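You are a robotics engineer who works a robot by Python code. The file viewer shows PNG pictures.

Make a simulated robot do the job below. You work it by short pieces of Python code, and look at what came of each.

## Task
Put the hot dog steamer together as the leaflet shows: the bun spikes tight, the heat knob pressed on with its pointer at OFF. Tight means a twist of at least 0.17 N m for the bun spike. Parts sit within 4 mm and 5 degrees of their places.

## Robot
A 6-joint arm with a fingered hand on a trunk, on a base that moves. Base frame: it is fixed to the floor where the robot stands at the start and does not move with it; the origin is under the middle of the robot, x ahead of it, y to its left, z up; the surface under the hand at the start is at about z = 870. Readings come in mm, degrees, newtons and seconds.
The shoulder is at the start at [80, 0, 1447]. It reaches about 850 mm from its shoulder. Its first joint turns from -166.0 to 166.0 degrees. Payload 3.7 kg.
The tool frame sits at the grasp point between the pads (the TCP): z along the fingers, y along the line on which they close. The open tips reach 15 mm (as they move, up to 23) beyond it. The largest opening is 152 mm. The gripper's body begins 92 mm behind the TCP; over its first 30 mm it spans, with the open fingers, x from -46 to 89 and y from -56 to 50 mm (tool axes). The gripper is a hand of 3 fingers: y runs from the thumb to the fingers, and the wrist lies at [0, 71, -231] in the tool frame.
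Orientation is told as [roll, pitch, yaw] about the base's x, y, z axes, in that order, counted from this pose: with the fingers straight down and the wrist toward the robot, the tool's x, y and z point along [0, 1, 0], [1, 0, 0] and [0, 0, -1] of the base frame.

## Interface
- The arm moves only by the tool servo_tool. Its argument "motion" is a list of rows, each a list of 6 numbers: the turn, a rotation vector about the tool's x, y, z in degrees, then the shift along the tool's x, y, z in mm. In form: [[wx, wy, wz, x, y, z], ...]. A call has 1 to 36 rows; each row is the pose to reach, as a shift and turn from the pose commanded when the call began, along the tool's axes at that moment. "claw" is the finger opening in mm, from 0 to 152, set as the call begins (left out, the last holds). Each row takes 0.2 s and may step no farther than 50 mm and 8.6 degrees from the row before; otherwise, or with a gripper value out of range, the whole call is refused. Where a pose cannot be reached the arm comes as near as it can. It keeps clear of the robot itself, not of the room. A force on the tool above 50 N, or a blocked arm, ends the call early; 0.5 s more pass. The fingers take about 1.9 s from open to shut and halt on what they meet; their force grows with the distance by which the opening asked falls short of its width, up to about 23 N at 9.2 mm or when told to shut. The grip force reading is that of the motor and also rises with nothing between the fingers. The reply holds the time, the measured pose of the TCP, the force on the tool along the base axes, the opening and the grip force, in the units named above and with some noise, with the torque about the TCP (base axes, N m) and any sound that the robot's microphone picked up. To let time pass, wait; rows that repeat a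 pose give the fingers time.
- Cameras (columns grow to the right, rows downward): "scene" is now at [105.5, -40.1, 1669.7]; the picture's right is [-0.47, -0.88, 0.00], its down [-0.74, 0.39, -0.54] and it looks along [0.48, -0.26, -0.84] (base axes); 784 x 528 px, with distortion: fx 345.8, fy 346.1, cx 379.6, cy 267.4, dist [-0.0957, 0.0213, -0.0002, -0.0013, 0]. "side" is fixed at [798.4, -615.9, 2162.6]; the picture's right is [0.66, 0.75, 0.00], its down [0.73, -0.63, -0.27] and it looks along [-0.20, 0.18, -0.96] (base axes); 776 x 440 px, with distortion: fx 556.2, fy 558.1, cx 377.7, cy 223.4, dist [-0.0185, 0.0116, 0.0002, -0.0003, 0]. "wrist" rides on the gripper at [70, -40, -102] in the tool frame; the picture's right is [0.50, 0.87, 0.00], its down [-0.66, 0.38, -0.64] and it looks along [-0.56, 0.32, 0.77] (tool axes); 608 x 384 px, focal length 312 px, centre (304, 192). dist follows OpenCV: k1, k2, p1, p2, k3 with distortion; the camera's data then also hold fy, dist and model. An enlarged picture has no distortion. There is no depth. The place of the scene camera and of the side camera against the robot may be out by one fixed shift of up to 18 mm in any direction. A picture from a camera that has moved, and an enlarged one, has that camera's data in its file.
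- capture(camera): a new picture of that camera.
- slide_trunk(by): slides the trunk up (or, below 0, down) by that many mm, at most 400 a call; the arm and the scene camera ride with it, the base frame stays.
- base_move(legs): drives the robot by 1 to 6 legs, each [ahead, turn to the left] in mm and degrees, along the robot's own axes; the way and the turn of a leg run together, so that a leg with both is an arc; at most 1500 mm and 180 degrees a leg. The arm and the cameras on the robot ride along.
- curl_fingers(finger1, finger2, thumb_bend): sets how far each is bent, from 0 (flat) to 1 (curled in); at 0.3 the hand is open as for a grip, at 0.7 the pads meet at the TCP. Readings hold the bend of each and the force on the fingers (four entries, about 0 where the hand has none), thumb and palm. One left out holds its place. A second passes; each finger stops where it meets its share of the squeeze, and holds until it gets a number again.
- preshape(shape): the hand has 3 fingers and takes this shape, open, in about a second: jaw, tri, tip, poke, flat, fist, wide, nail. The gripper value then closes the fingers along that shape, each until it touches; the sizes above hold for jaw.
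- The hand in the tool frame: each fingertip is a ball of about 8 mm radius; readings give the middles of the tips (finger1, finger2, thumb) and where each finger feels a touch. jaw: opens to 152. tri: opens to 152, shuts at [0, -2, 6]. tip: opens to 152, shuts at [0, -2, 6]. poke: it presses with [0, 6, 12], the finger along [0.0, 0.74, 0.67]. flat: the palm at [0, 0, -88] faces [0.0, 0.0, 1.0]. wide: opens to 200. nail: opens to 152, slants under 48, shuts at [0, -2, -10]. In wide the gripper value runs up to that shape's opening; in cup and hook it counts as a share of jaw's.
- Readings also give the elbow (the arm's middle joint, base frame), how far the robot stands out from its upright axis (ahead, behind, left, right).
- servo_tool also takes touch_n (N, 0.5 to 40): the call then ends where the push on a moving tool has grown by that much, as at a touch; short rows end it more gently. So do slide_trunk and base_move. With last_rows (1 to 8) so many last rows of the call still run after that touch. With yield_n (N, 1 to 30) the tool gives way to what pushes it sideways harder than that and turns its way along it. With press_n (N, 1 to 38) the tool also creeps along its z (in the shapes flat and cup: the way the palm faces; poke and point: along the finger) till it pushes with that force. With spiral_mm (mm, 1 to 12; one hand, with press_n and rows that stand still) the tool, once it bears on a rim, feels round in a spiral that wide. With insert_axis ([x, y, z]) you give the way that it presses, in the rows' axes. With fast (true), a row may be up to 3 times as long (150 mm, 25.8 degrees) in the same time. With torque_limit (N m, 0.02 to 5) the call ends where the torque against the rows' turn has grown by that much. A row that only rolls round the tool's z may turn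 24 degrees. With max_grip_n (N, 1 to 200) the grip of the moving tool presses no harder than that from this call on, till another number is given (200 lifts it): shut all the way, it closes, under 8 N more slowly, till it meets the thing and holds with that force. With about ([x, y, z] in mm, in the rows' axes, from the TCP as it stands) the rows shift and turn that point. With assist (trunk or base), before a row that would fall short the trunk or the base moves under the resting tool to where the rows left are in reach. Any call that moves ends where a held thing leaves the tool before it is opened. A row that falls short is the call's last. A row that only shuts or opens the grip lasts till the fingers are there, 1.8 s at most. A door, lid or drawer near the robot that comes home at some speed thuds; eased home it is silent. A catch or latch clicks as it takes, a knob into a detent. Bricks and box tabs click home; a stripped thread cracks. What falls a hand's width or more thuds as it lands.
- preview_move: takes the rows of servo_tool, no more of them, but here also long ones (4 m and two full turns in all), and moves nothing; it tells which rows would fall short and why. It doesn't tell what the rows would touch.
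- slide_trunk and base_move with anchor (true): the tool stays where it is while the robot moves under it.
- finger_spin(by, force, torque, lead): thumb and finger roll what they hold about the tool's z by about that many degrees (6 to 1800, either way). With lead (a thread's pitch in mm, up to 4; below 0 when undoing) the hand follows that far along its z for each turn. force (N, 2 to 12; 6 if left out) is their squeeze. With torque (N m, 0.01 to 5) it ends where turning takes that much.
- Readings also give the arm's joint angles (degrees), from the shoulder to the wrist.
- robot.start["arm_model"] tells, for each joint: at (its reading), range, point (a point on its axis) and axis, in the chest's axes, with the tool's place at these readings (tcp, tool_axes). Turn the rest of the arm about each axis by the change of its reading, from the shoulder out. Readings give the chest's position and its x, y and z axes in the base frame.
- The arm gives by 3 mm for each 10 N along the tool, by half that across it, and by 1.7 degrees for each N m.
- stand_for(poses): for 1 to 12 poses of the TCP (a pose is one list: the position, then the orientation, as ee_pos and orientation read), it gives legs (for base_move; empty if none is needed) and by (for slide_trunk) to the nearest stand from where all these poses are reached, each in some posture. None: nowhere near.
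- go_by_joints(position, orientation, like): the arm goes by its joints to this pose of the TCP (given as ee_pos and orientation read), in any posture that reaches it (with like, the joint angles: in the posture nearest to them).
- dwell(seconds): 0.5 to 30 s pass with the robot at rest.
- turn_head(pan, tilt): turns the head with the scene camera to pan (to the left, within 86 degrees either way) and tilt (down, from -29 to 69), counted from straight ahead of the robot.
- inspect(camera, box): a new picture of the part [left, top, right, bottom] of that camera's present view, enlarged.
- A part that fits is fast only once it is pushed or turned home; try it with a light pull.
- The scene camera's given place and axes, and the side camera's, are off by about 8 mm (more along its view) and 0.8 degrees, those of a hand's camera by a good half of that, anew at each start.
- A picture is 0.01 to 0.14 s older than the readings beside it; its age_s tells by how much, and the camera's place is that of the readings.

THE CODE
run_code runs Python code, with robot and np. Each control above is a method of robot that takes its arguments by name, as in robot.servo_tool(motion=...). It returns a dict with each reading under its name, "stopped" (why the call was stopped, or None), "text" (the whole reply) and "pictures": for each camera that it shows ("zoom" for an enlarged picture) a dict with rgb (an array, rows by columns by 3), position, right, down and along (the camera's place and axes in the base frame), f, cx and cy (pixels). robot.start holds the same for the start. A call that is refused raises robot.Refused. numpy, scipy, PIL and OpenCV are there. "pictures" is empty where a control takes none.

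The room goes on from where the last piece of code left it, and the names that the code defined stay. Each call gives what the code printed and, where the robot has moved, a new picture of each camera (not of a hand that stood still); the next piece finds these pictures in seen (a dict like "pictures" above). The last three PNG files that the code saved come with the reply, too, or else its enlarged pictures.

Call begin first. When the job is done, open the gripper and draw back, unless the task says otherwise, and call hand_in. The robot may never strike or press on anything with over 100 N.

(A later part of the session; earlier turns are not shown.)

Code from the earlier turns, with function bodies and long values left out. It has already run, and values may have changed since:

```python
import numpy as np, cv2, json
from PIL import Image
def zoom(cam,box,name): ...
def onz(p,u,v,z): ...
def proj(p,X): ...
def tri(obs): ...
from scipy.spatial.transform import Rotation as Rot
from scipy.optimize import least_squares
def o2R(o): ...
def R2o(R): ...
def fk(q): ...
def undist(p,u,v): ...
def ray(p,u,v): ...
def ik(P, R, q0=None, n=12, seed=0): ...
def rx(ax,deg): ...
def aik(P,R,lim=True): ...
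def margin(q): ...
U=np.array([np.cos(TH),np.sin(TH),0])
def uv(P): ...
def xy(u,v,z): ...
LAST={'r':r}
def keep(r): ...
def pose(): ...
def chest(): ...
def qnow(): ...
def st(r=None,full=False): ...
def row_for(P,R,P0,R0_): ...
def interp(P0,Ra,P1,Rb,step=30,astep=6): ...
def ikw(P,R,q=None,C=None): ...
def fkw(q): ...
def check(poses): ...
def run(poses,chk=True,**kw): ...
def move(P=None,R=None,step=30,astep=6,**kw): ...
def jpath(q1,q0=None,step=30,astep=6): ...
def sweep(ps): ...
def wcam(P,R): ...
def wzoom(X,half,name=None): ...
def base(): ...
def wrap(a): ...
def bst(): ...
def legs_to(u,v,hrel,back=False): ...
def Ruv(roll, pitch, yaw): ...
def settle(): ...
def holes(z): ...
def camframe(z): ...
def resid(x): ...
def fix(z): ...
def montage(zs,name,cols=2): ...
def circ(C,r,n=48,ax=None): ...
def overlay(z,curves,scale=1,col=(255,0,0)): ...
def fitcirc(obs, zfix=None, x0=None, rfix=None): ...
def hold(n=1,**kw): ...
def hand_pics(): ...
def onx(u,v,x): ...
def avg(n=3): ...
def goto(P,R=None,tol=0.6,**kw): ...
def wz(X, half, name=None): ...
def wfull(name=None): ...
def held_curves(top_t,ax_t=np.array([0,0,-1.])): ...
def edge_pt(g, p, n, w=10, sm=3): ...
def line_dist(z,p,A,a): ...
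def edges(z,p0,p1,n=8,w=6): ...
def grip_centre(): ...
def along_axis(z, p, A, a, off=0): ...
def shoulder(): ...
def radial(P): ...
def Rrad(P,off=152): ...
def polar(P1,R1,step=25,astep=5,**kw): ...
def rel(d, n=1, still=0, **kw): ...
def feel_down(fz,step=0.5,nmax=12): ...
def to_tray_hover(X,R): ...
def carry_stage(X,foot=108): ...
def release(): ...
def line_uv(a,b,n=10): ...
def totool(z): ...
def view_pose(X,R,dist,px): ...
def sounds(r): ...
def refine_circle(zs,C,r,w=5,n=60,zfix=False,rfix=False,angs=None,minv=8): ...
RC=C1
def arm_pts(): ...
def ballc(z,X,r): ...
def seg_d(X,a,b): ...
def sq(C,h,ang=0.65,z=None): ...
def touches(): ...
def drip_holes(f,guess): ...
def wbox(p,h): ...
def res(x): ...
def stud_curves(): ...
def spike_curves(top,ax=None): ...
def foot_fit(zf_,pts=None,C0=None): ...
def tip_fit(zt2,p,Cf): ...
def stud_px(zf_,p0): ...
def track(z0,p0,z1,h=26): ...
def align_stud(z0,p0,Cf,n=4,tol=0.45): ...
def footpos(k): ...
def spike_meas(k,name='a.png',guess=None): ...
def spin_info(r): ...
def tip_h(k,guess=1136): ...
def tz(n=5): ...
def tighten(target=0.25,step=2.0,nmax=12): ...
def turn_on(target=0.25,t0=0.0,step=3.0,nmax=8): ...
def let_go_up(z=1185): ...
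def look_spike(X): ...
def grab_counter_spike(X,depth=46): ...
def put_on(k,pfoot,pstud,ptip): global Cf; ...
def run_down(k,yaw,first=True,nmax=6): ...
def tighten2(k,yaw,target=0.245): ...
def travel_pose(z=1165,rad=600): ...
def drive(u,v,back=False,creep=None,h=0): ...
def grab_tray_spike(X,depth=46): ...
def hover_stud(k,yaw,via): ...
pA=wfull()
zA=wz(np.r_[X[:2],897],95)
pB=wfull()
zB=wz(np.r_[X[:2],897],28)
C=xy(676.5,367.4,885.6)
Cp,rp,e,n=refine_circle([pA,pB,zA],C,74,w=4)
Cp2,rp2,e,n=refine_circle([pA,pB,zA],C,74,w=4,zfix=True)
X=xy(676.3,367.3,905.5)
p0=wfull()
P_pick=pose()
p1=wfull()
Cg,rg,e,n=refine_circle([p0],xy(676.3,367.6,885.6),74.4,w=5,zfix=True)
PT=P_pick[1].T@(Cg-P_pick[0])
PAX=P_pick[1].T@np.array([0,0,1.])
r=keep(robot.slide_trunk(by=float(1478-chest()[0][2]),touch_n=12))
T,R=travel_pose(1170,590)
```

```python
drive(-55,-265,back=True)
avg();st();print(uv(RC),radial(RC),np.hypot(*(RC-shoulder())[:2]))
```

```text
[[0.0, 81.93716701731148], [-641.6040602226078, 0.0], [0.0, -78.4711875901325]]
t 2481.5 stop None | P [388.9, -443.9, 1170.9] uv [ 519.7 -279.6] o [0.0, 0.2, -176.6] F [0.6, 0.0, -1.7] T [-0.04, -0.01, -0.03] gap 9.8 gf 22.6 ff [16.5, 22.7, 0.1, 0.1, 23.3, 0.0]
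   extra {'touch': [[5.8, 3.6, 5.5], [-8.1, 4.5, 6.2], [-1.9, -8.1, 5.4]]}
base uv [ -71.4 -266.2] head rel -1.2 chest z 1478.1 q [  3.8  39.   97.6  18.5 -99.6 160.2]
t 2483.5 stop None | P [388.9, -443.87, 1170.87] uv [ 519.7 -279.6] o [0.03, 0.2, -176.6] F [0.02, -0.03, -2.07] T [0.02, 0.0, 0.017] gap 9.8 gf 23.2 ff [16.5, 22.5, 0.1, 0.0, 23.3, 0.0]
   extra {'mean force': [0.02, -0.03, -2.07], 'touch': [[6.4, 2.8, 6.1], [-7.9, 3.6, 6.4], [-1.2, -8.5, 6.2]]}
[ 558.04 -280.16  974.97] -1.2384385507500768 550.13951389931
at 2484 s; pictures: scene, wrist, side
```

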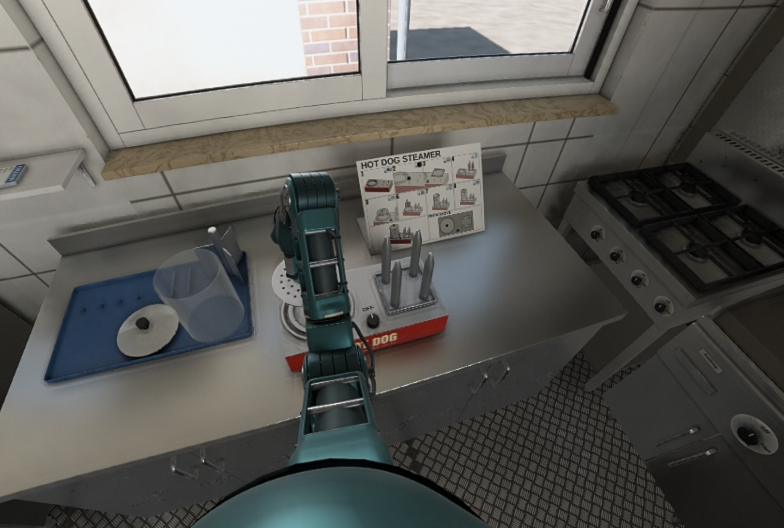

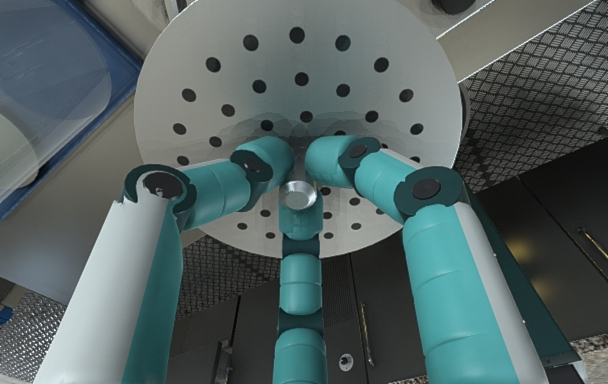

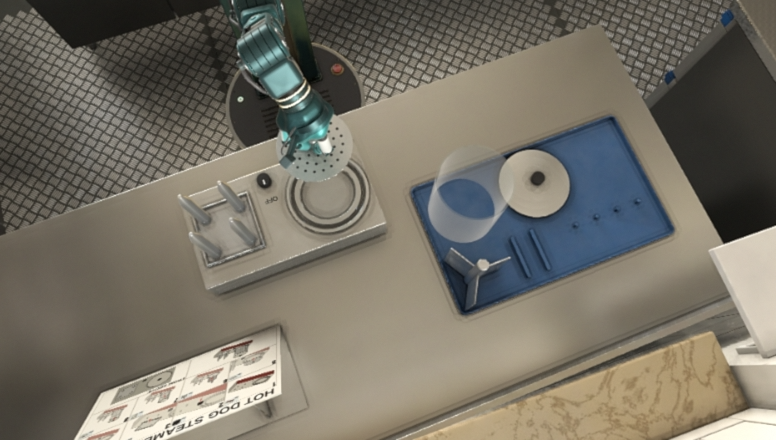

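```python
H0=holes(p0);W0=np.array([onz(p0,*h,885.6) for h in H0])-Cg
print(len(H0),np.round(np.linalg.norm(W0[:,:2],axis=1),1))
def plate_pose(z,guessT=None):
    H=holes(z);P,R=z['P'],z['R']
    # initial: same pose in tool as at pick
    Rt=P_pick[1].T if guessT is None else guessT[1]; Tt=PT if guessT is None else guessT[0]
    def pts(x): return [P+R@(Tt+x[:3]+Rot.from_rotvec(x[3:]).as_matrix()@Rt@w) for w in W0]
    x=np.zeros(6)
    for thr in (14,6,3):
        pr=np.array([proj(z,a) for a in pts(x)])
        D=np.linalg.norm(pr[:,None]-H[None],axis=2);j=D.argmin(1);m=D.min(1)<thr
        o=least_squares(lambda x:(np.array([proj(z,a) for a in pts(x)])[m]-H[j[m]]).ravel(),x,loss='soft_l1',f_scale=0.5);x=o.x
    T=Tt+x[:3];Rm=Rot.from_rotvec(x[3:]).as_matrix()@Rt
    return T,Rm,m.sum(),np.abs(o.fun).max()
R=Rrad(RC,205)
st(move(np.r_[RC[:2],1165],R,step=10,astep=3))
st(keep(robot.slide_trunk(by=-125,touch_n=5)));avg();st()
p3=wfull()
T3,R3,n,e=plate_pose(p3);P,R=pose();print(T3,n,e,'axis',R@R3[:,2],'centre',uv(P+R@T3))
Image.fromarray(overlay(p3,[circ(RC,92),circ(RC,83),circ(P+R@T3,73.3,ax=R@R3[:,2])],2)).save('a.png')
```

```text
19 [54.1 53.9 54.1 54.  54.3 54.  38.5 38.4 54.3 54.3 38.6 54.4 38.8 38.9
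 54.3 54.6 54.5 54.4 54.6]
t 2484.8 stop None | P [424.3, -455.5, 1164.2] uv [ 556.9 -278.1] o [0.0, 0.1, -176.6] F [0.9, 0.1, -1.5] T [0.01, 0.01, -0.01] gap 9.7 gf 23.1 ff [16.3, 22.2, 0.0, 0.0, 22.8, 0.0]
   extra {'touch': [[6.0, 3.1, 5.9], [-8.0, 4.0, 5.6], [-1.1, -8.4, 6.3]], "joints allow a turn about the tool's z of": [10.0, -70.0]}
t 2493.4 stop None | P [423.3, -455.7, 1040.4] uv [ 556.1 -278.6] o [0.1, 0.2, -176.6] F [-0.1, -0.5, -1.4] T [0.0, 0.03, -0.01] gap 9.6 gf 22.9 ff [16.4, 22.3, 0.0, 0.0, 22.9, 0.0]
   extra {'touch': [[5.6, 3.9, 5.9], [-8.0, 4.6, 5.8], [-1.2, -8.1, 5.7]]}
t 2495.0 stop None | P [423.3, -455.7, 1040.37] uv [ 556.1 -278.6] o [0.07, 0.2, -176.6] F [-0.27, 0.04, -2.02] T [0.003, 0.023, 0.017] gap 9.6 gf 22.7 ff [16.6, 22.1, 0.0, 0.1, 23.2, 0.2]
   extra {'mean force': [-0.27, 0.04, -2.02], 'touch': [[6.6, 3.4, 6.2], [-8.3, 4.1, 5.9], [-1.5, -8.8, 6.5]]}
[ 1.13 -0.66 18.97] 19 0.4693034088076047 axis [0. 0. 1.] centre [ 557.21 -279.36 1021.4 ]
at 2495 s; pictures: scene, wrist, side, a.png
```

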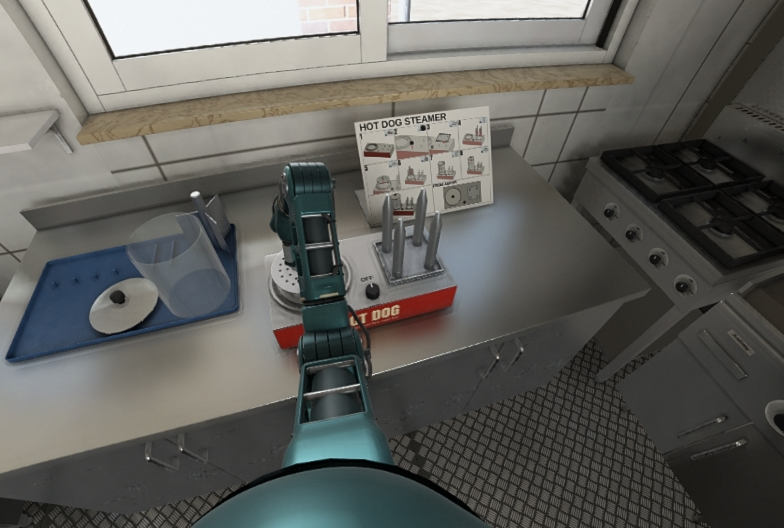

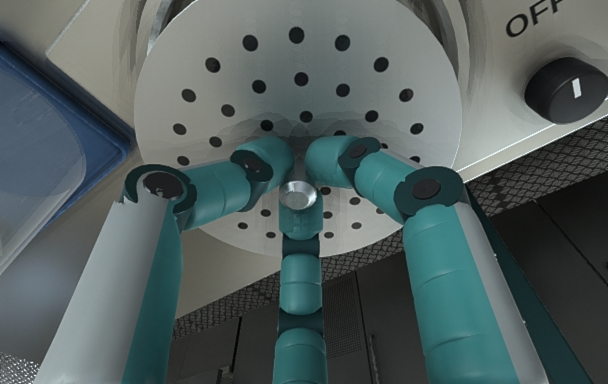

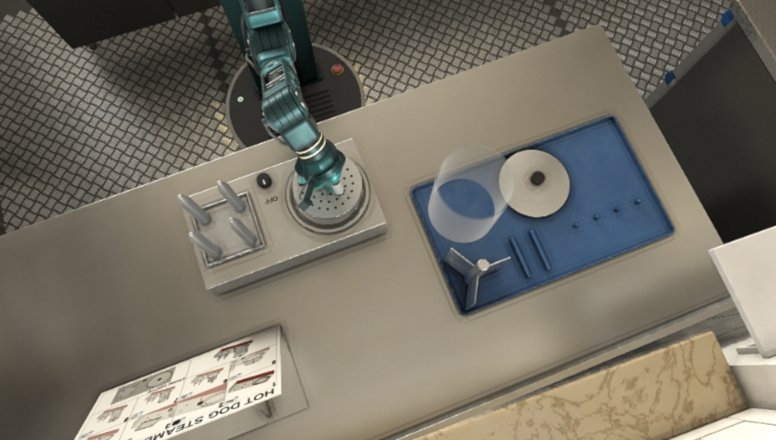

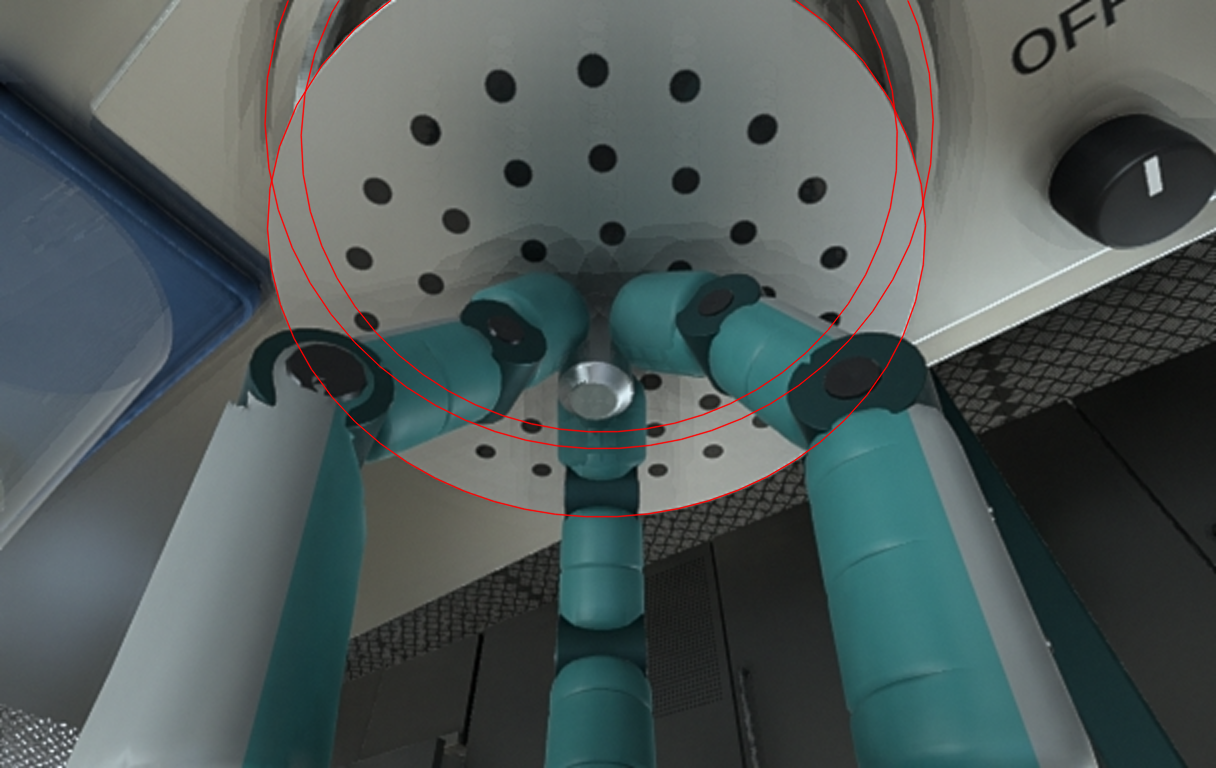

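```python
zk=wz(xy(481.4,-406.4,984),24)
st(goto(np.r_[pose()[0][:2],1018],step=6,touch_n=3))
p4=wfull();P,R=pose()
T3,R3,n,e=plate_pose(p4,(T3,R3));print(T3,n,e,'axis',R@R3[:,2],'centre',uv(P+R@T3))
a=overlay(p4,[circ(RC,92),circ(RC,86),circ(P+R@T3,73.3,ax=R@R3[:,2])],2)
Image.fromarray(a).save('a.png')
Image.fromarray(overlay(zk,[circ(xy(481.4,-406.4,984),16),circ(xy(481.4,-406.4,984),1)],1)).save('b.png')
```

```text
t 2502.3 stop None | P [423.0, -456.4, 1016.87] uv [ 556.  -279.4] o [0.03, 0.2, -176.6] F [-0.01, 0.06, -2.01] T [-0.003, -0.02, 0.01] gap 9.7 gf 22.8 ff [16.6, 22.4, 0.0, 0.0, 23.4, 0.0]
   extra {'mean force': [-0.01, 0.06, -2.01], 'touch': [[6.5, 3.5, 6.5], [-8.5, 4.5, 6.2], [-1.4, -8.0, 6.0]]}
[ 1.14 -0.65 18.92] 19 0.6050031977324579 axis [-0. -0.  1.] centre [ 557.17 -280.12  997.95]
at 2502 s; pictures: scene, wrist, side, a.png, b.png
```

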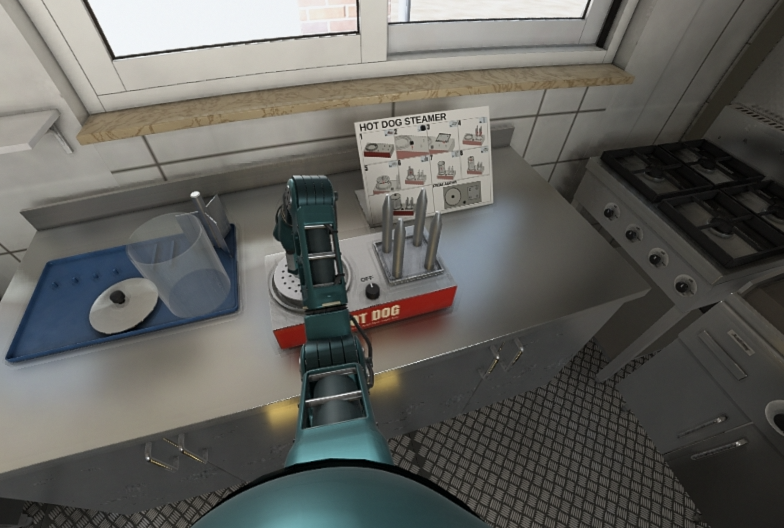

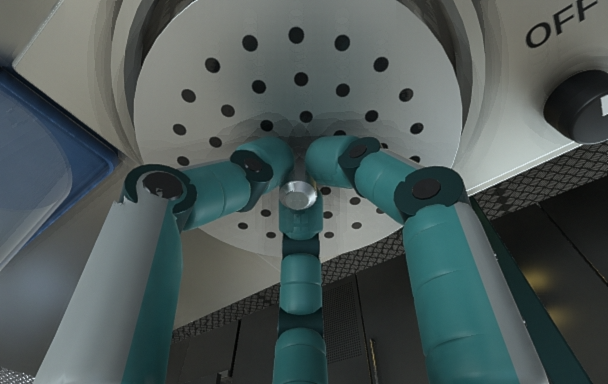

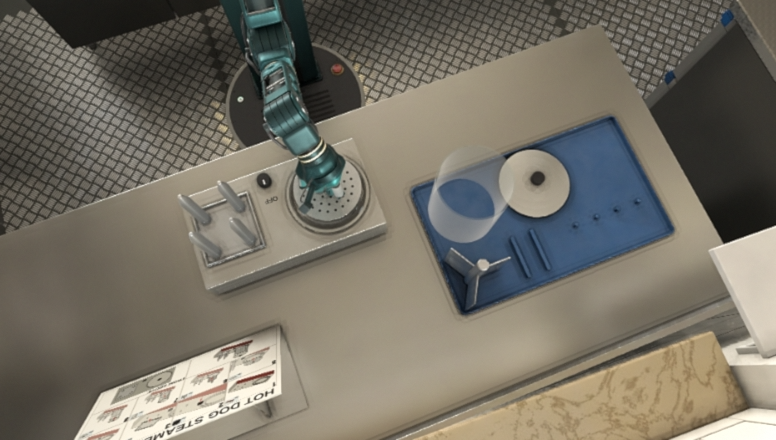

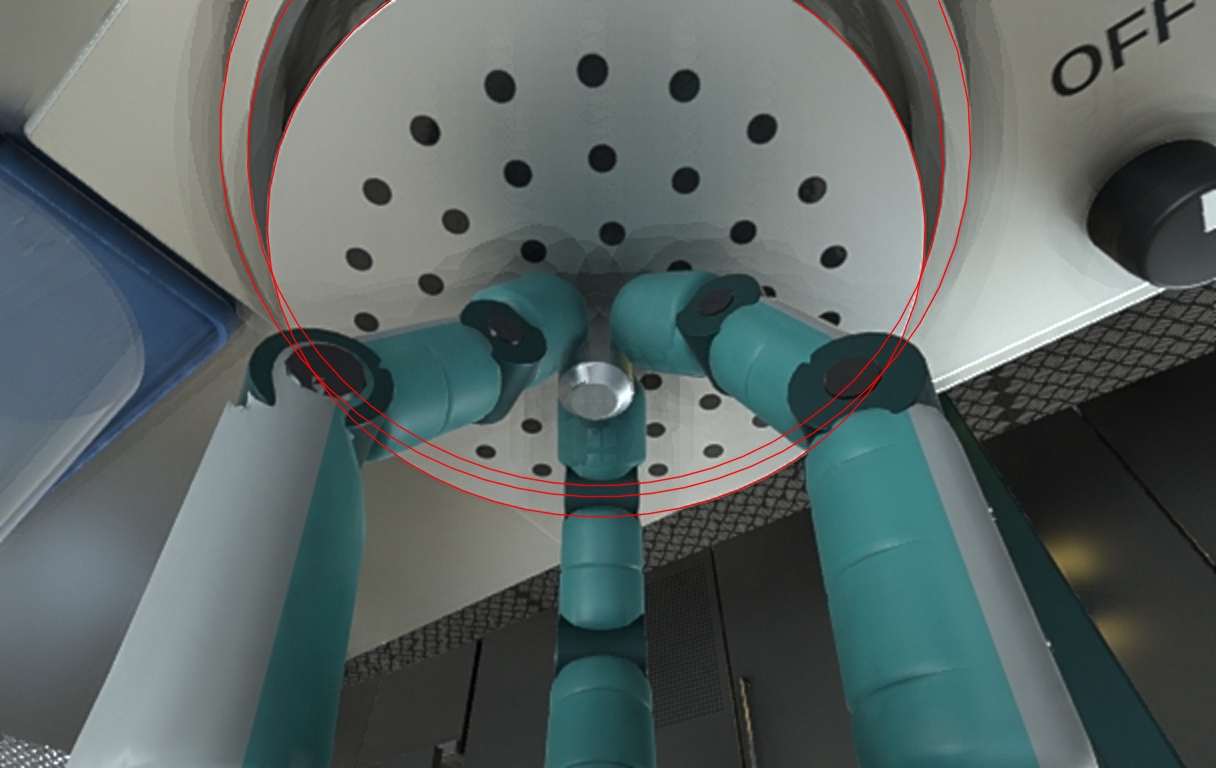

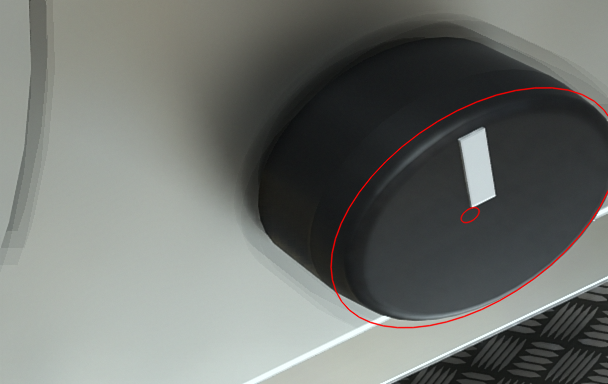

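```python
P,R=pose();d=RC-(P+R@T3);d[2]=0
st(move(P+d+[0,0,-6],step=3,touch_n=3));avg();P,R=pose();print(uv(P+R@T3))
r=keep(robot.slide_trunk(by=-8,touch_n=2));avg(2);st();P,R=pose();print(uv(P+R@T3))
feel_down(0.5,step=0.8,nmax=12);P,R=pose();print(uv(P+R@T3))
p5=wfull();T3,R3,n,e=plate_pose(p5,(T3,R3));print(T3,n,e,'axis',(R@R3[:,2]).round(4),'centre',uv(P+R@T3))
```

```text
t 2503.4 stop None | P [423.3, -456.2, 1013.8] uv [ 556.3 -279.1] o [0.0, 0.2, -176.6] F [0.3, 0.2, -1.5] T [-0.03, 0.03, 0.0] gap 9.6 gf 23.2 ff [16.5, 22.3, 0.0, 0.0, 23.4, 0.0]
   extra {'touch': [[6.0, 3.2, 6.4], [-7.9, 4.0, 6.0], [-0.2, -7.8, 6.0]], "joints allow a turn about the tool's z of": [10.0, -70.0]}
[ 557.38 -279.84  994.92]
t 2507.3 stop None | P [424.25, -456.7, 1004.6] uv [ 557.3 -279.2] o [0.0, 0.15, -176.6] F [-0.03, 0.05, -1.76] T [-0.005, 0.01, 0.015] gap 9.7 gf 22.4 ff [16.6, 22.4, 0.0, 0.0, 23.4, 0.0]
   extra {'mean force': [-0.03, 0.05, -1.76], 'touch': [[6.1, 3.5, 6.3], [-7.9, 4.9, 5.8], [-1.0, -7.5, 5.8]]}
[ 558.42 -279.96  985.68]
  z 1005.3 [0.15, -0.08, -1.68] [-0.015, -0.005, -0.015]
  z 1003.1 [0.1, 0.13, -1.36] [0.01, 0.015, 0.005]
  z 1003.6 [0.26, -0.46, -1.47] [0.03, 0.015, -0.005]
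  z 1003.2 [0.81, -2.66, -0.3] [0.015, 0.005, 0.005]
  z 1002.4 [1.66, -2.28, 0.08] [0.045, 0.02, 0.005]
  z 1002.3 [1.84, -1.68, 2.08] [0.045, 0.0, 0.0]
[ 559.32 -280.37  983.39]
[ 0.95 -0.49 18.62] 19 0.740929127356992 axis [ 0.02 -0.03  1.  ] centre [ 559.1  -280.26  983.68]
at 2518 s; pictures: scene, wrist, side
```

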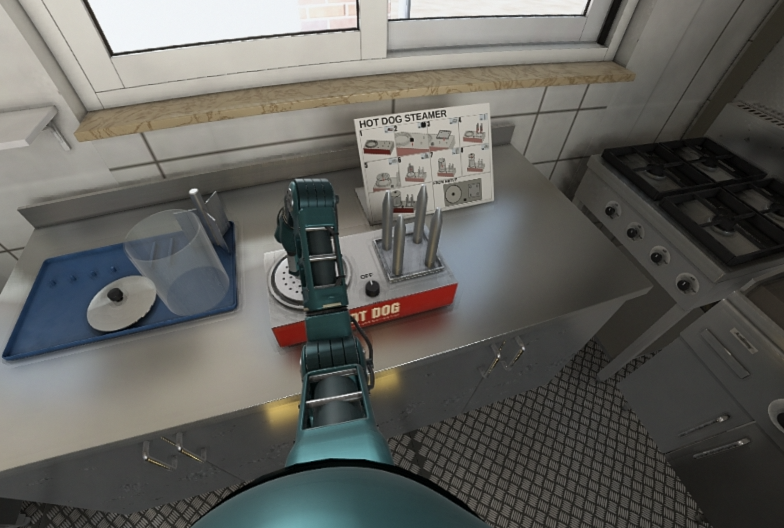

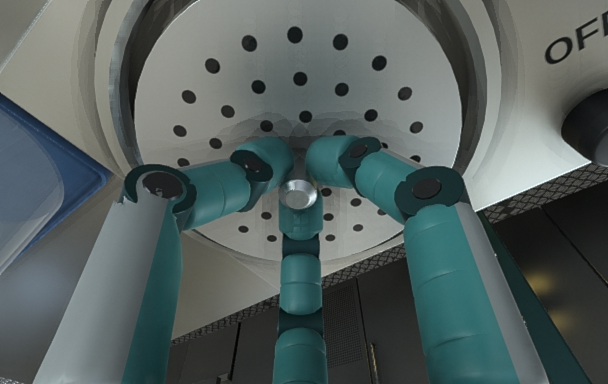

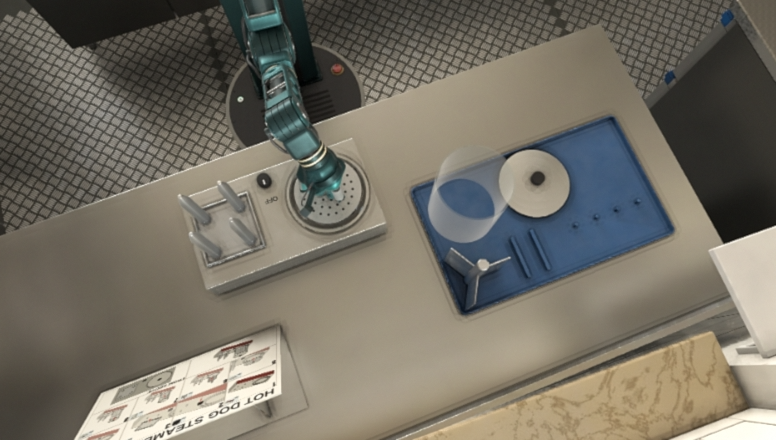

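```python
def comply_down(w,fz=2.5,step=0.7,nmax=14,k=0.35,zmin=None,flat=1.0):
    # w: weight borne in free air (positive N); stop when the support force exceeds fz with little side force
    for i in range(nmax):
        F=np.array(LAST['r']['mean force']);sup=F[2]+w
        d=np.clip(k*F[:2],-1.0,1.0) if np.linalg.norm(F[:2])>0.7 else np.zeros(2)
        dz=-step if sup<fz else 0.0
        if sup>=fz and np.linalg.norm(F[:2])<flat: return True
        if zmin is not None and pose()[0][2]+dz<zmin: return False
        rel([d[0],d[1],dz]);avg(2);r=LAST['r'];print('  uvz',uv(np.array(r['ee_pos'])).round(1),r['mean force'],r['wrist_torque'])
    return False
print(comply_down(1.8,fz=3.5,zmin=993))
P,R=pose();p5=wfull();T3,R3,n,e=plate_pose(p5,(T3,R3));print(T3,n,e,'axis',(R@R3[:,2]*57.3).round(2),'centre',uv(P+R@T3))
```

```text
uvz [ 557.9 -279.6 1000.6] [0.11, 0.02, -1.76] [-0.015, -0.005, 0.0]
  uvz [ 558.  -279.6 1000.6] [-0.01, -0.27, -1.85] [0.01, 0.015, -0.025]
  uvz [ 558.1 -279.6 1000.3] [-0.06, 0.03, -0.93] [0.0, 0.0, -0.015]
  uvz [ 558.2 -279.6 1000.1] [0.32, -0.06, 2.39] [-0.005, 0.03, 0.0]
True
[ 1.16 -0.5  18.6 ] 18 0.46154864217683667 axis [ 0.08 -0.18 57.3 ] centre [ 559.17 -280.49  981.5 ]
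at 2525 s; pictures: scene, wrist, side
```

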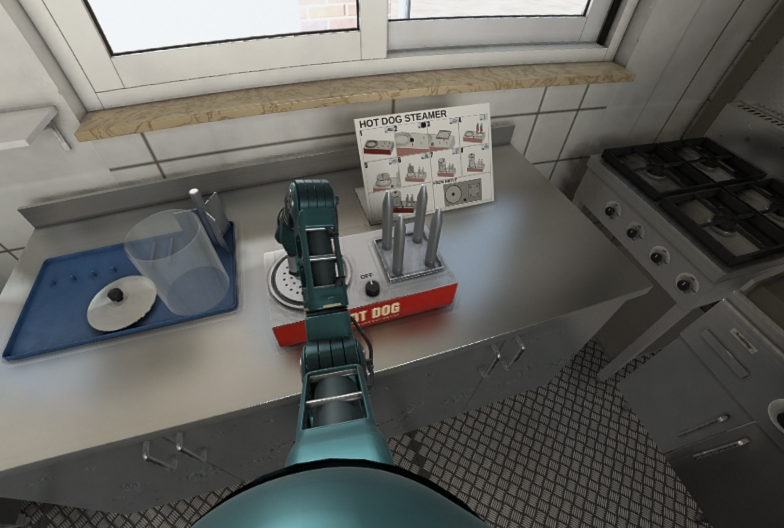

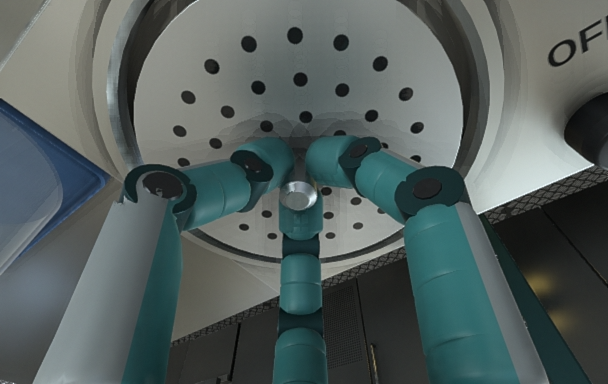

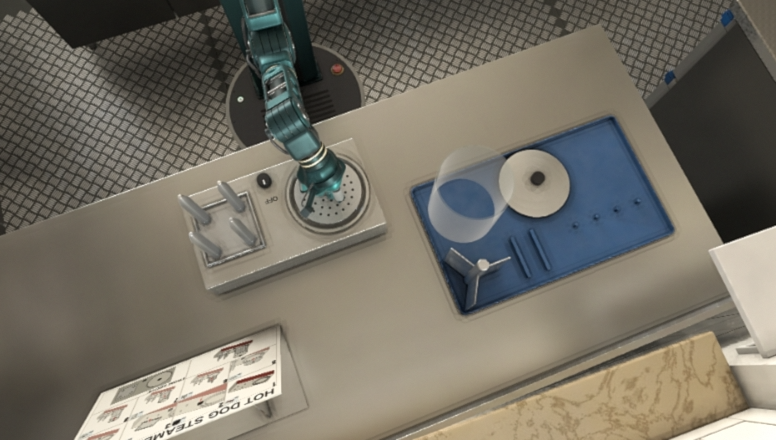

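```python
for i in range(2):
    rel([0,0,-1.2]);avg(2);r=LAST['r'];print(uv(np.array(r['ee_pos'])).round(1),r['mean force'],r['wrist_torque'])
P,R=pose();p5=wfull();T3,R3,n,e=plate_pose(p5,(T3,R3));print(T3,n,e,'axis',(R@R3[:,2]*57.3).round(2),'centre',uv(P+R@T3))
PLC=P+R@T3
rel([0,0,1.2]);avg(2);st()
hold(3,claw=0,max_grip_n=3);hold(3,claw=20);hold(3,claw=36);avg();st()
st(keep(robot.slide_trunk(by=60,touch_n=3)));avg()
p6=wfull()
Image.fromarray(overlay(p6,[circ(RC+U*1,92),circ(RC+U*1,86),circ(PLC,73.3)],2)).save('a.png')
```

```text
[ 558.1 -279.7 1000.1] [0.5, -0.15, 2.62] [0.025, 0.005, 0.005]
[ 558.1 -279.5  999.8] [0.24, -0.06, 5.6] [0.03, -0.025, 0.005]
[ 1.2  -0.42 18.32] 18 0.5688057671401339 axis [ 0.04 -0.24 57.3 ] centre [ 559.14 -280.44  981.49]
t 2529.7 stop None | P [424.3, -457.0, 999.9] uv [ 557.5 -279.5] o [0.1, 0.2, -176.5] F [1.25, -0.88, 2.66] T [-0.015, 0.0, -0.03] gap 10.5 gf 23.0 ff [16.5, 22.9, 0.0, 0.0, 25.6, 0.0]
   extra {'mean force': [1.25, -0.88, 2.66], 'touch': [[6.2, 3.5, 6.0], [-7.6, 4.3, 4.9], [-0.9, -8.5, 6.3]]}
t 2536.0 stop None | P [422.8, -457.1, 999.8] uv [ 556.1 -280.1] o [0.1, 0.1, -176.5] F [-0.02, -0.16, 0.02] T [-0.017, -0.03, 0.003] gap 36.0 gf 0.1 ff [0.0, 0.1, 0.0, 0.0, 0.0, 0.0]
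   extra {'mean force': [-0.02, -0.16, 0.02]}
t 2540.2 stop None | P [422.6, -458.6, 1058.7] uv [ 556.4 -281.6] o [0.0, 0.1, -176.5] F [-1.0, 0.0, 0.0] T [0.0, -0.02, 0.0] gap 36.0 gf 0.0 ff [0.1, 0.0, 0.0, 0.0, 0.0, 0.0]
at 2542 s; pictures: scene, wrist, side, a.png
```

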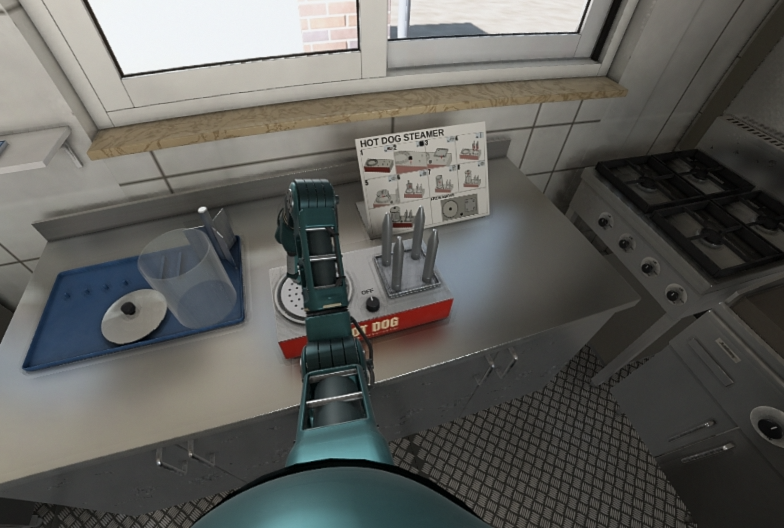

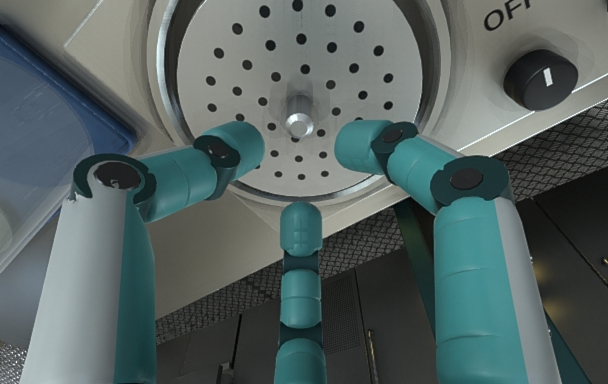

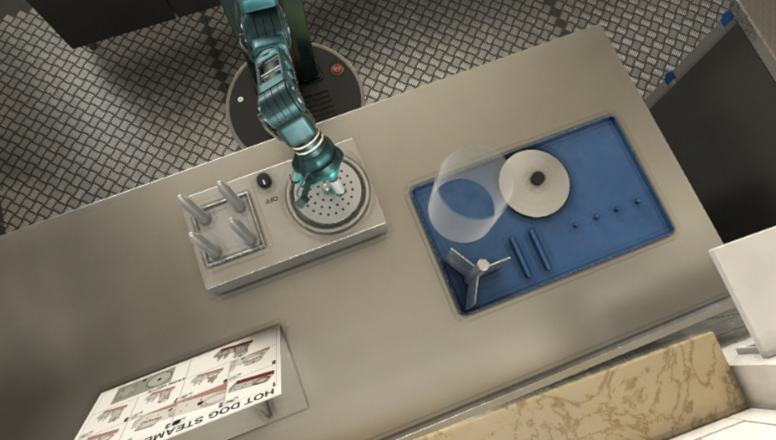

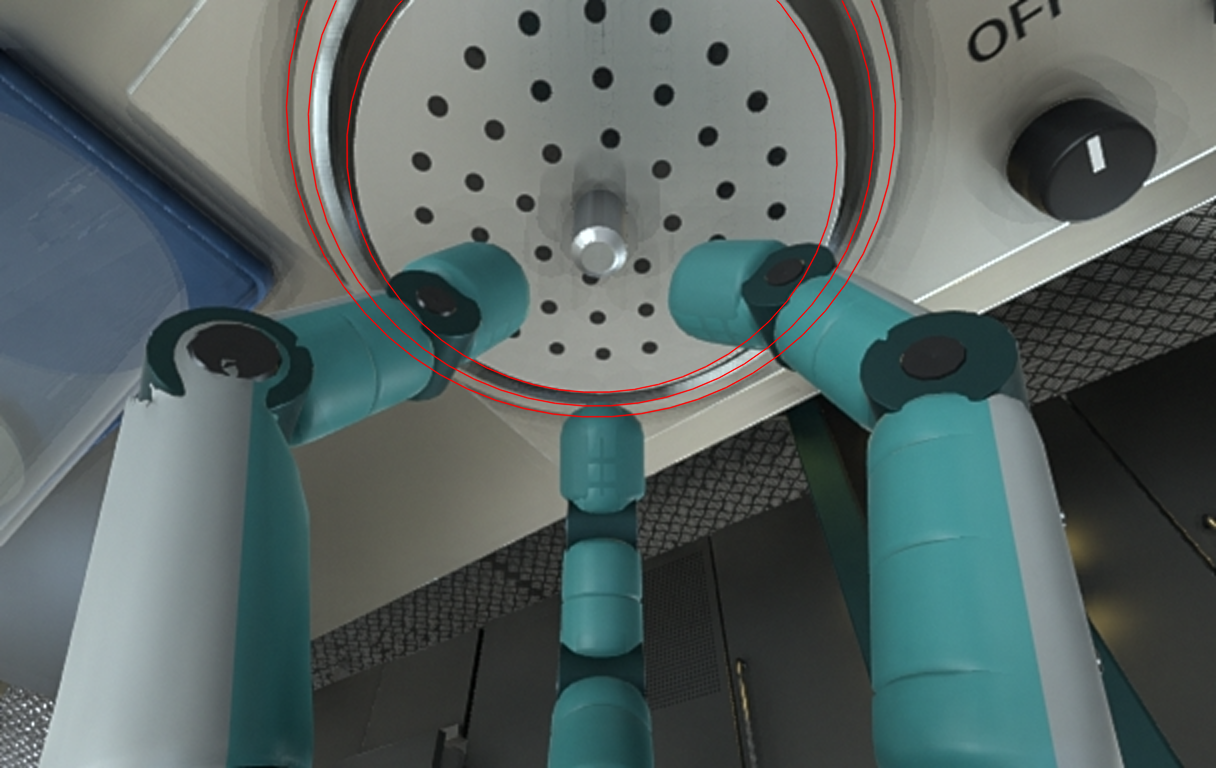

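```python
c1=refine_circle([p6],PLC,73.3,w=6,zfix=True);c2=refine_circle([p6],RC+(c1[0]-PLC)*[1,1,0]+U,86,w=3,zfix=True)
print(uv(c1[0]),c1[1:],uv(c2[0]),c2[1:])
c0,A0=chest();b0,h0=base()
def stand(u,v,h,cz):
    Rz=Rot.from_euler('z',h-20.5-h0,degrees=True).as_matrix()
    c=xy(u,v,0)+Rz@((c0-b0)*[1,1,0]);c[2]=cz
    return c,Rz@A0
for cz in (1250,1300,1350,1400):
    C=stand(69,-38,0,cz)
    for pit in (0,-2,-4,-6,-8):
        ok=[y for y in range(150,300,2) if (lambda q:q is not None and q[5]>0 and q[5]<170 and q[4]>-113 and q[2]>8)(ikw(xy(838.4,-37.9,1041),Ruv(0,pit,y),C=C))]
        print(cz,pit,(min(ok),max(ok)) if ok else None, ikw(xy(838.4,-37.9,1041),Ruv(0,pit,195),C=C))
```

```text
[ 557.65 -282.03  981.49] (np.float64(73.4545440943321), 0.1395082879947367, 42) [ 558.61 -282.04  974.97] (np.float64(86.16357472834301), 0.13296042475236902, 36)
1250 0 None None
1250 -2 None None
1250 -4 (190, 198) [  1.64  82.36  21.1   12.22 -61.2  161.22]
1250 -6 (190, 212) [  1.66  76.65  33.62  11.79 -65.91 162.33]
1250 -8 (190, 220) [  1.68  73.22  40.86  11.69 -67.68 162.73]
1300 0 None None
1300 -2 None None
1300 -4 (188, 196) [  1.64  78.73  18.58  13.06 -55.19 159.63]
1300 -6 (188, 210) [  1.66  72.35  32.5   12.36 -60.61 161.06]
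1300 -8 (190, 220) [  1.68  68.83  39.79  12.22 -62.34 161.49]
1350 0 None None
1350 -2 None None
1350 -4 None None
1350 -6 (188, 202) [  1.66  70.83  25.09  13.71 -51.9  158.64]
1350 -8 (188, 212) [  1.68  66.25  34.67  13.26 -54.82 159.5 ]
1400 0 None None
1400 -2 None None
1400 -4 None None
1400 -6 None None
1400 -8 (188, 196) [  1.68  68.54  18.62  16.43 -41.51 154.78]
at 2542 s; pictures: none, as the robot has not moved
```

```python
st(keep(robot.slide_trunk(by=float(1478-chest()[0][2]))))
T,R=travel_pose(1190,570);st(move(T,R))
drive(45,-70,creep=69)
```

```text
t 2543.2 stop None | P [422.6, -456.5, 1132.0] uv [ 555.7 -279.6] o [0.0, 0.1, -176.5] F [-0.3, 0.5, 0.0] T [-0.01, 0.0, -0.01] gap 36.0 gf 0.1 ff [0.0, 0.0, 0.0, 0.0, 0.0, 0.0]
t 2544.2 stop None | P [368.9, -436.9, 1189.1] uv [ 498.5 -280. ] o [0.0, 0.6, -176.5] F [-0.5, 0.8, -0.4] T [0.0, -0.04, 0.01] gap 36.0 gf 0.0 ff [0.0, 0.0, 0.0, 0.0, 0.1, 0.0]
   extra {"joints allow a turn about the tool's z of": [10.0, -40.0]}
[[0.0, 60.62527552803158], [228.50310022350277, 0.0], [0.0, -59.37812943780811]]
t 2551.4 stop None | P [555.4, -274.5, 1187.6] uv [616.4 -62.6] o [0.0, 0.2, -175.4] F [-0.6, 1.0, 0.1] T [-0.01, -0.01, 0.03] gap 36.0 gf 0.0 ff [0.0, 0.1, 0.0, 0.0, 0.0, 0.0]
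base uv [ 44.1 -67.9] head rel 0.5 chest z 1476.2 q [   4.1   38.6  103.8   18.8 -105.2  162.2]
base uv [ 69.1 -64.2] head rel 0.5 chest z 1477.2 q [   4.1   38.6  103.9   18.8 -105.2  162.2]
at 2553 s; pictures: scene, wrist, side
```

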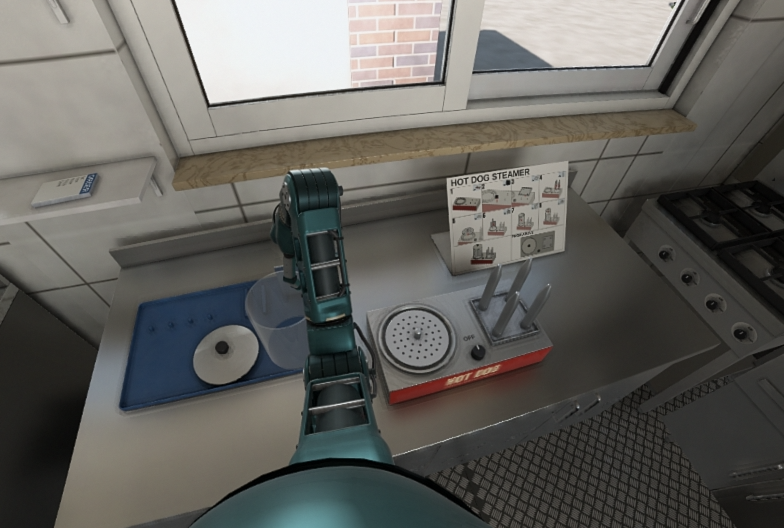

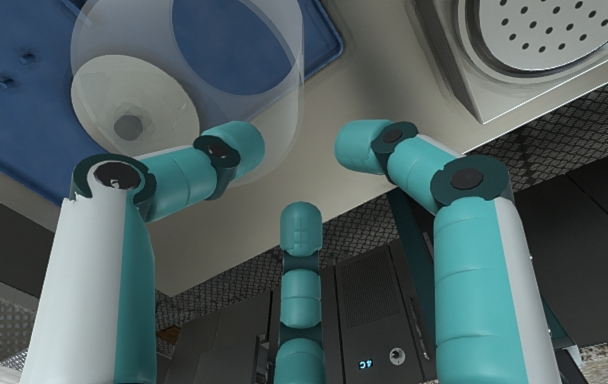

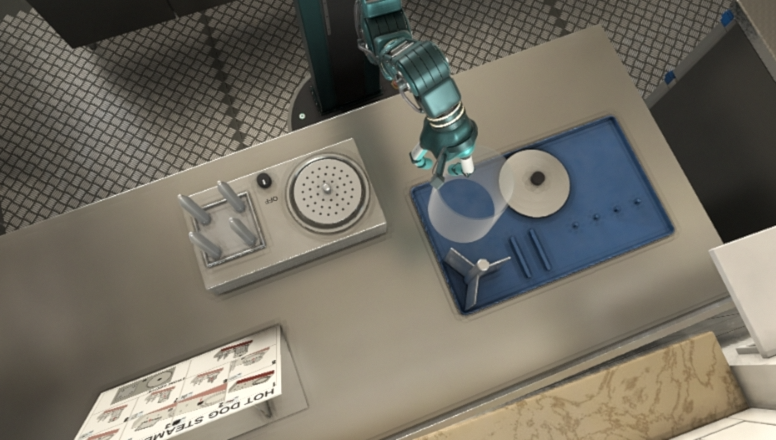

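```python
XD=xy(838.4,-37.9,1041)
RD=Ruv(0,-6,radial(XD)+197)
print(radial(XD),np.hypot(*(XD-shoulder())[:2]),ikw(XD+[0,0,200],RD))
st(move(XD+[0,0,200],RD,step=20,astep=3));avg()
print([uv(p-[0,0,200]).round(0) for p in arm_pts()],qnow())
st(keep(robot.slide_trunk(by=-110,touch_n=4)));avg();st()
d1=wfull();z1=wz(xy(838.4,-37.9,1055),22)
st(keep(robot.slide_trunk(by=-45,touch_n=4)));avg();st()
d2=wfull();z2=wz(xy(838.4,-37.9,1055),22)
top=xy(838.4,-37.9,1055)
montage([overlay(z1,[circ(top,11)]),overlay(z2,[circ(top,11)])],'a.png')
```

```text
2.2244584890210968 686.4247924736568 [  0.15  73.09  36.11  13.22 -65.24 159.66]
t 2555.9 stop None | P [770.4, -328.1, 1241.0] uv [836.5 -37.5] o [2.0, 5.5, 178.9] F [-0.3, 0.4, -0.6] T [0.01, 0.01, 0.01] gap 36.0 gf 0.1 ff [0.0, 0.0, 0.0, 0.0, 0.0, 0.0]
   extra {"joints allow a turn about the tool's z of": [10.0, -20.0]}
[array([ 150.,  -66., 1377.]), array([ 150.,  -66., 1279.]), array([ 487.,  -64., 1213.]), array([ 578.,  -63., 1207.]), array([ 746.,  -62., 1265.]), array([ 793.,  -47., 1217.])] [  0.1  73.1  36.   13.3 -65.2 159.6]
t 2564.7 stop None | P [770.3, -328.3, 1132.8] uv [836.5 -37.7] o [2.1, 5.6, 179.0] F [0.0, 0.4, 0.3] T [-0.03, -0.01, -0.02] gap 36.0 gf 0.0 ff [0.0, 0.0, 0.0, 0.1, 0.0, 0.0]
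t 2566.2 stop None | P [770.2, -328.3, 1132.5] uv [836.4 -37.8] o [2.1, 5.6, 179.0] F [0.02, 0.16, -0.0] T [0.003, -0.01, 0.0] gap 36.0 gf 0.0 ff [0.1, 0.0, 0.1, 0.0, 0.0, 0.0]
   extra {'mean force': [0.02, 0.16, -0.0]}
t 2569.6 stop None | P [768.8, -328.9, 1087.0] uv [835.3 -38.8] o [2.1, 5.6, 179.0] F [-0.2, -0.3, -0.4] T [0.02, 0.01, -0.01] gap 36.0 gf 0.0 ff [0.1, 0.0, 0.1, 0.1, 0.0, 0.0]
t 2571.1 stop None | P [768.8, -328.9, 1086.9] uv [835.3 -38.8] o [2.1, 5.6, 179.0] F [0.16, -0.01, -0.21] T [0.027, 0.017, 0.013] gap 36.0 gf 0.1 ff [0.0, 0.0, 0.1, 0.0, 0.0, 0.1]
   extra {'mean force': [0.16, -0.01, -0.21]}
at 2571 s; pictures: scene, wrist, side, a.png
```

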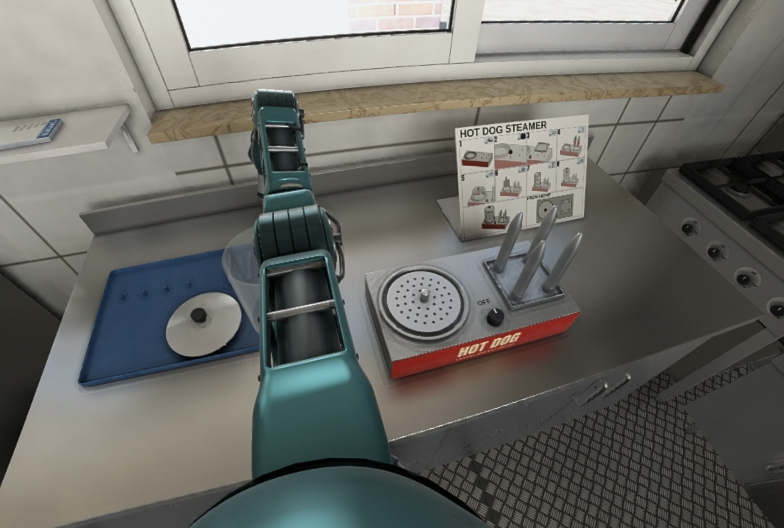

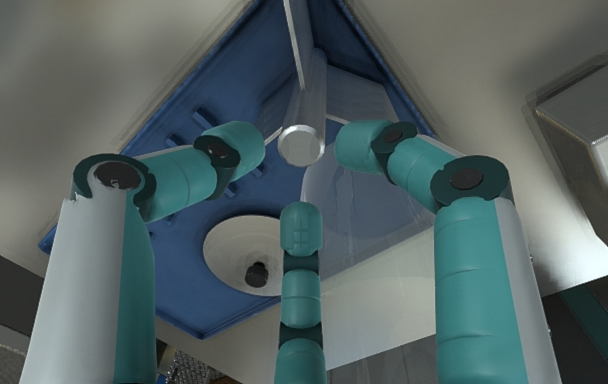

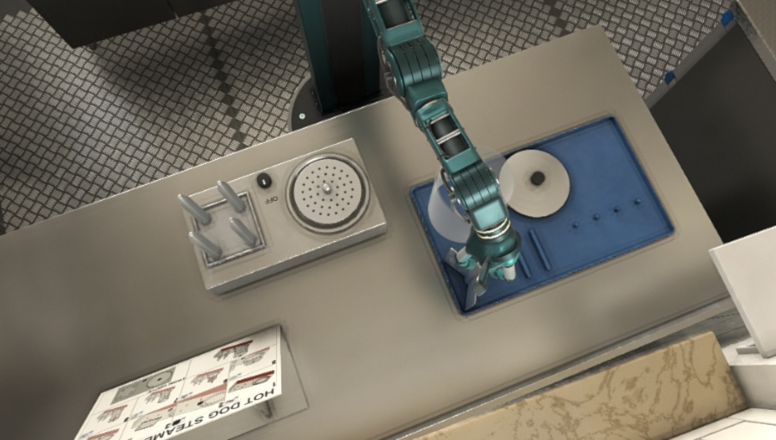

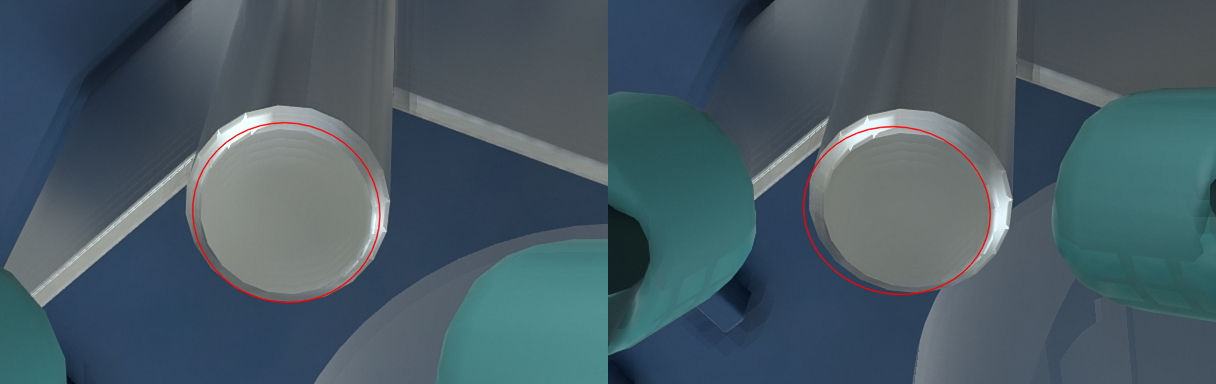

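```python
print(uv(onz(z1,286,210,1055)),uv(onz(z2,300,211,1055)),uv(tri([(z1,286,210),(z2,300,211)])[0]))
top=onz(z2,300,211,1055)
hold(3,claw=44)
# ball centres (6 along tool z) at z=1033
XD=np.r_[top[:2],1033]-RD[:,2]*6
st(goto(XD+[0,0,46],RD,step=5))
r=keep(robot.slide_trunk(by=float(XD[2]-pose()[0][2]),touch_n=2));st(r);assert not r['stopped']
avg();z3=wz(top,22);d3=wfull()
Image.fromarray(overlay(z3,[circ(top,10),circ(top-[0,0,2],12)],2)).save('a.png');print(uv(XD));st()
```

```text
[ 838.92  -38.32 1055.  ] [ 837.85  -39.19 1055.  ] [ 838.46  -38.84 1055.25]
t 2578.2 stop None | P [771.03, -330.73, 1084.2] uv [838.  -39.8] o [1.9, 5.7, 179.0] F [0.09, 0.07, 0.08] T [0.007, -0.023, -0.003] gap 43.3 gf 0.0 ff [0.1, 0.0, 0.1, 0.0, 0.0, 0.1]
   extra {'mean force': [0.09, 0.07, 0.08]}
t 2581.5 stop None | P [772.9, -331.0, 1039.7] uv [839.9 -39.4] o [2.1, 5.6, 179.0] F [0.0, -0.7, -0.4] T [0.01, 0.06, -0.01] gap 43.3 gf 0.1 ff [0.0, 0.0, 0.1, 0.1, 0.0, 0.0]
[ 837.23  -39.19 1038.97]
t 2583.1 stop None | P [773.0, -331.1, 1039.83] uv [840.  -39.4] o [2.0, 5.7, 179.0] F [-0.02, 0.12, 0.06] T [0.0, 0.0, -0.003] gap 43.3 gf 0.0 ff [0.1, 0.0, 0.0, 0.0, 0.0, 0.0]
   extra {'mean force': [-0.02, 0.12, 0.06]}
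at 2583 s; pictures: scene, wrist, side, a.png
```

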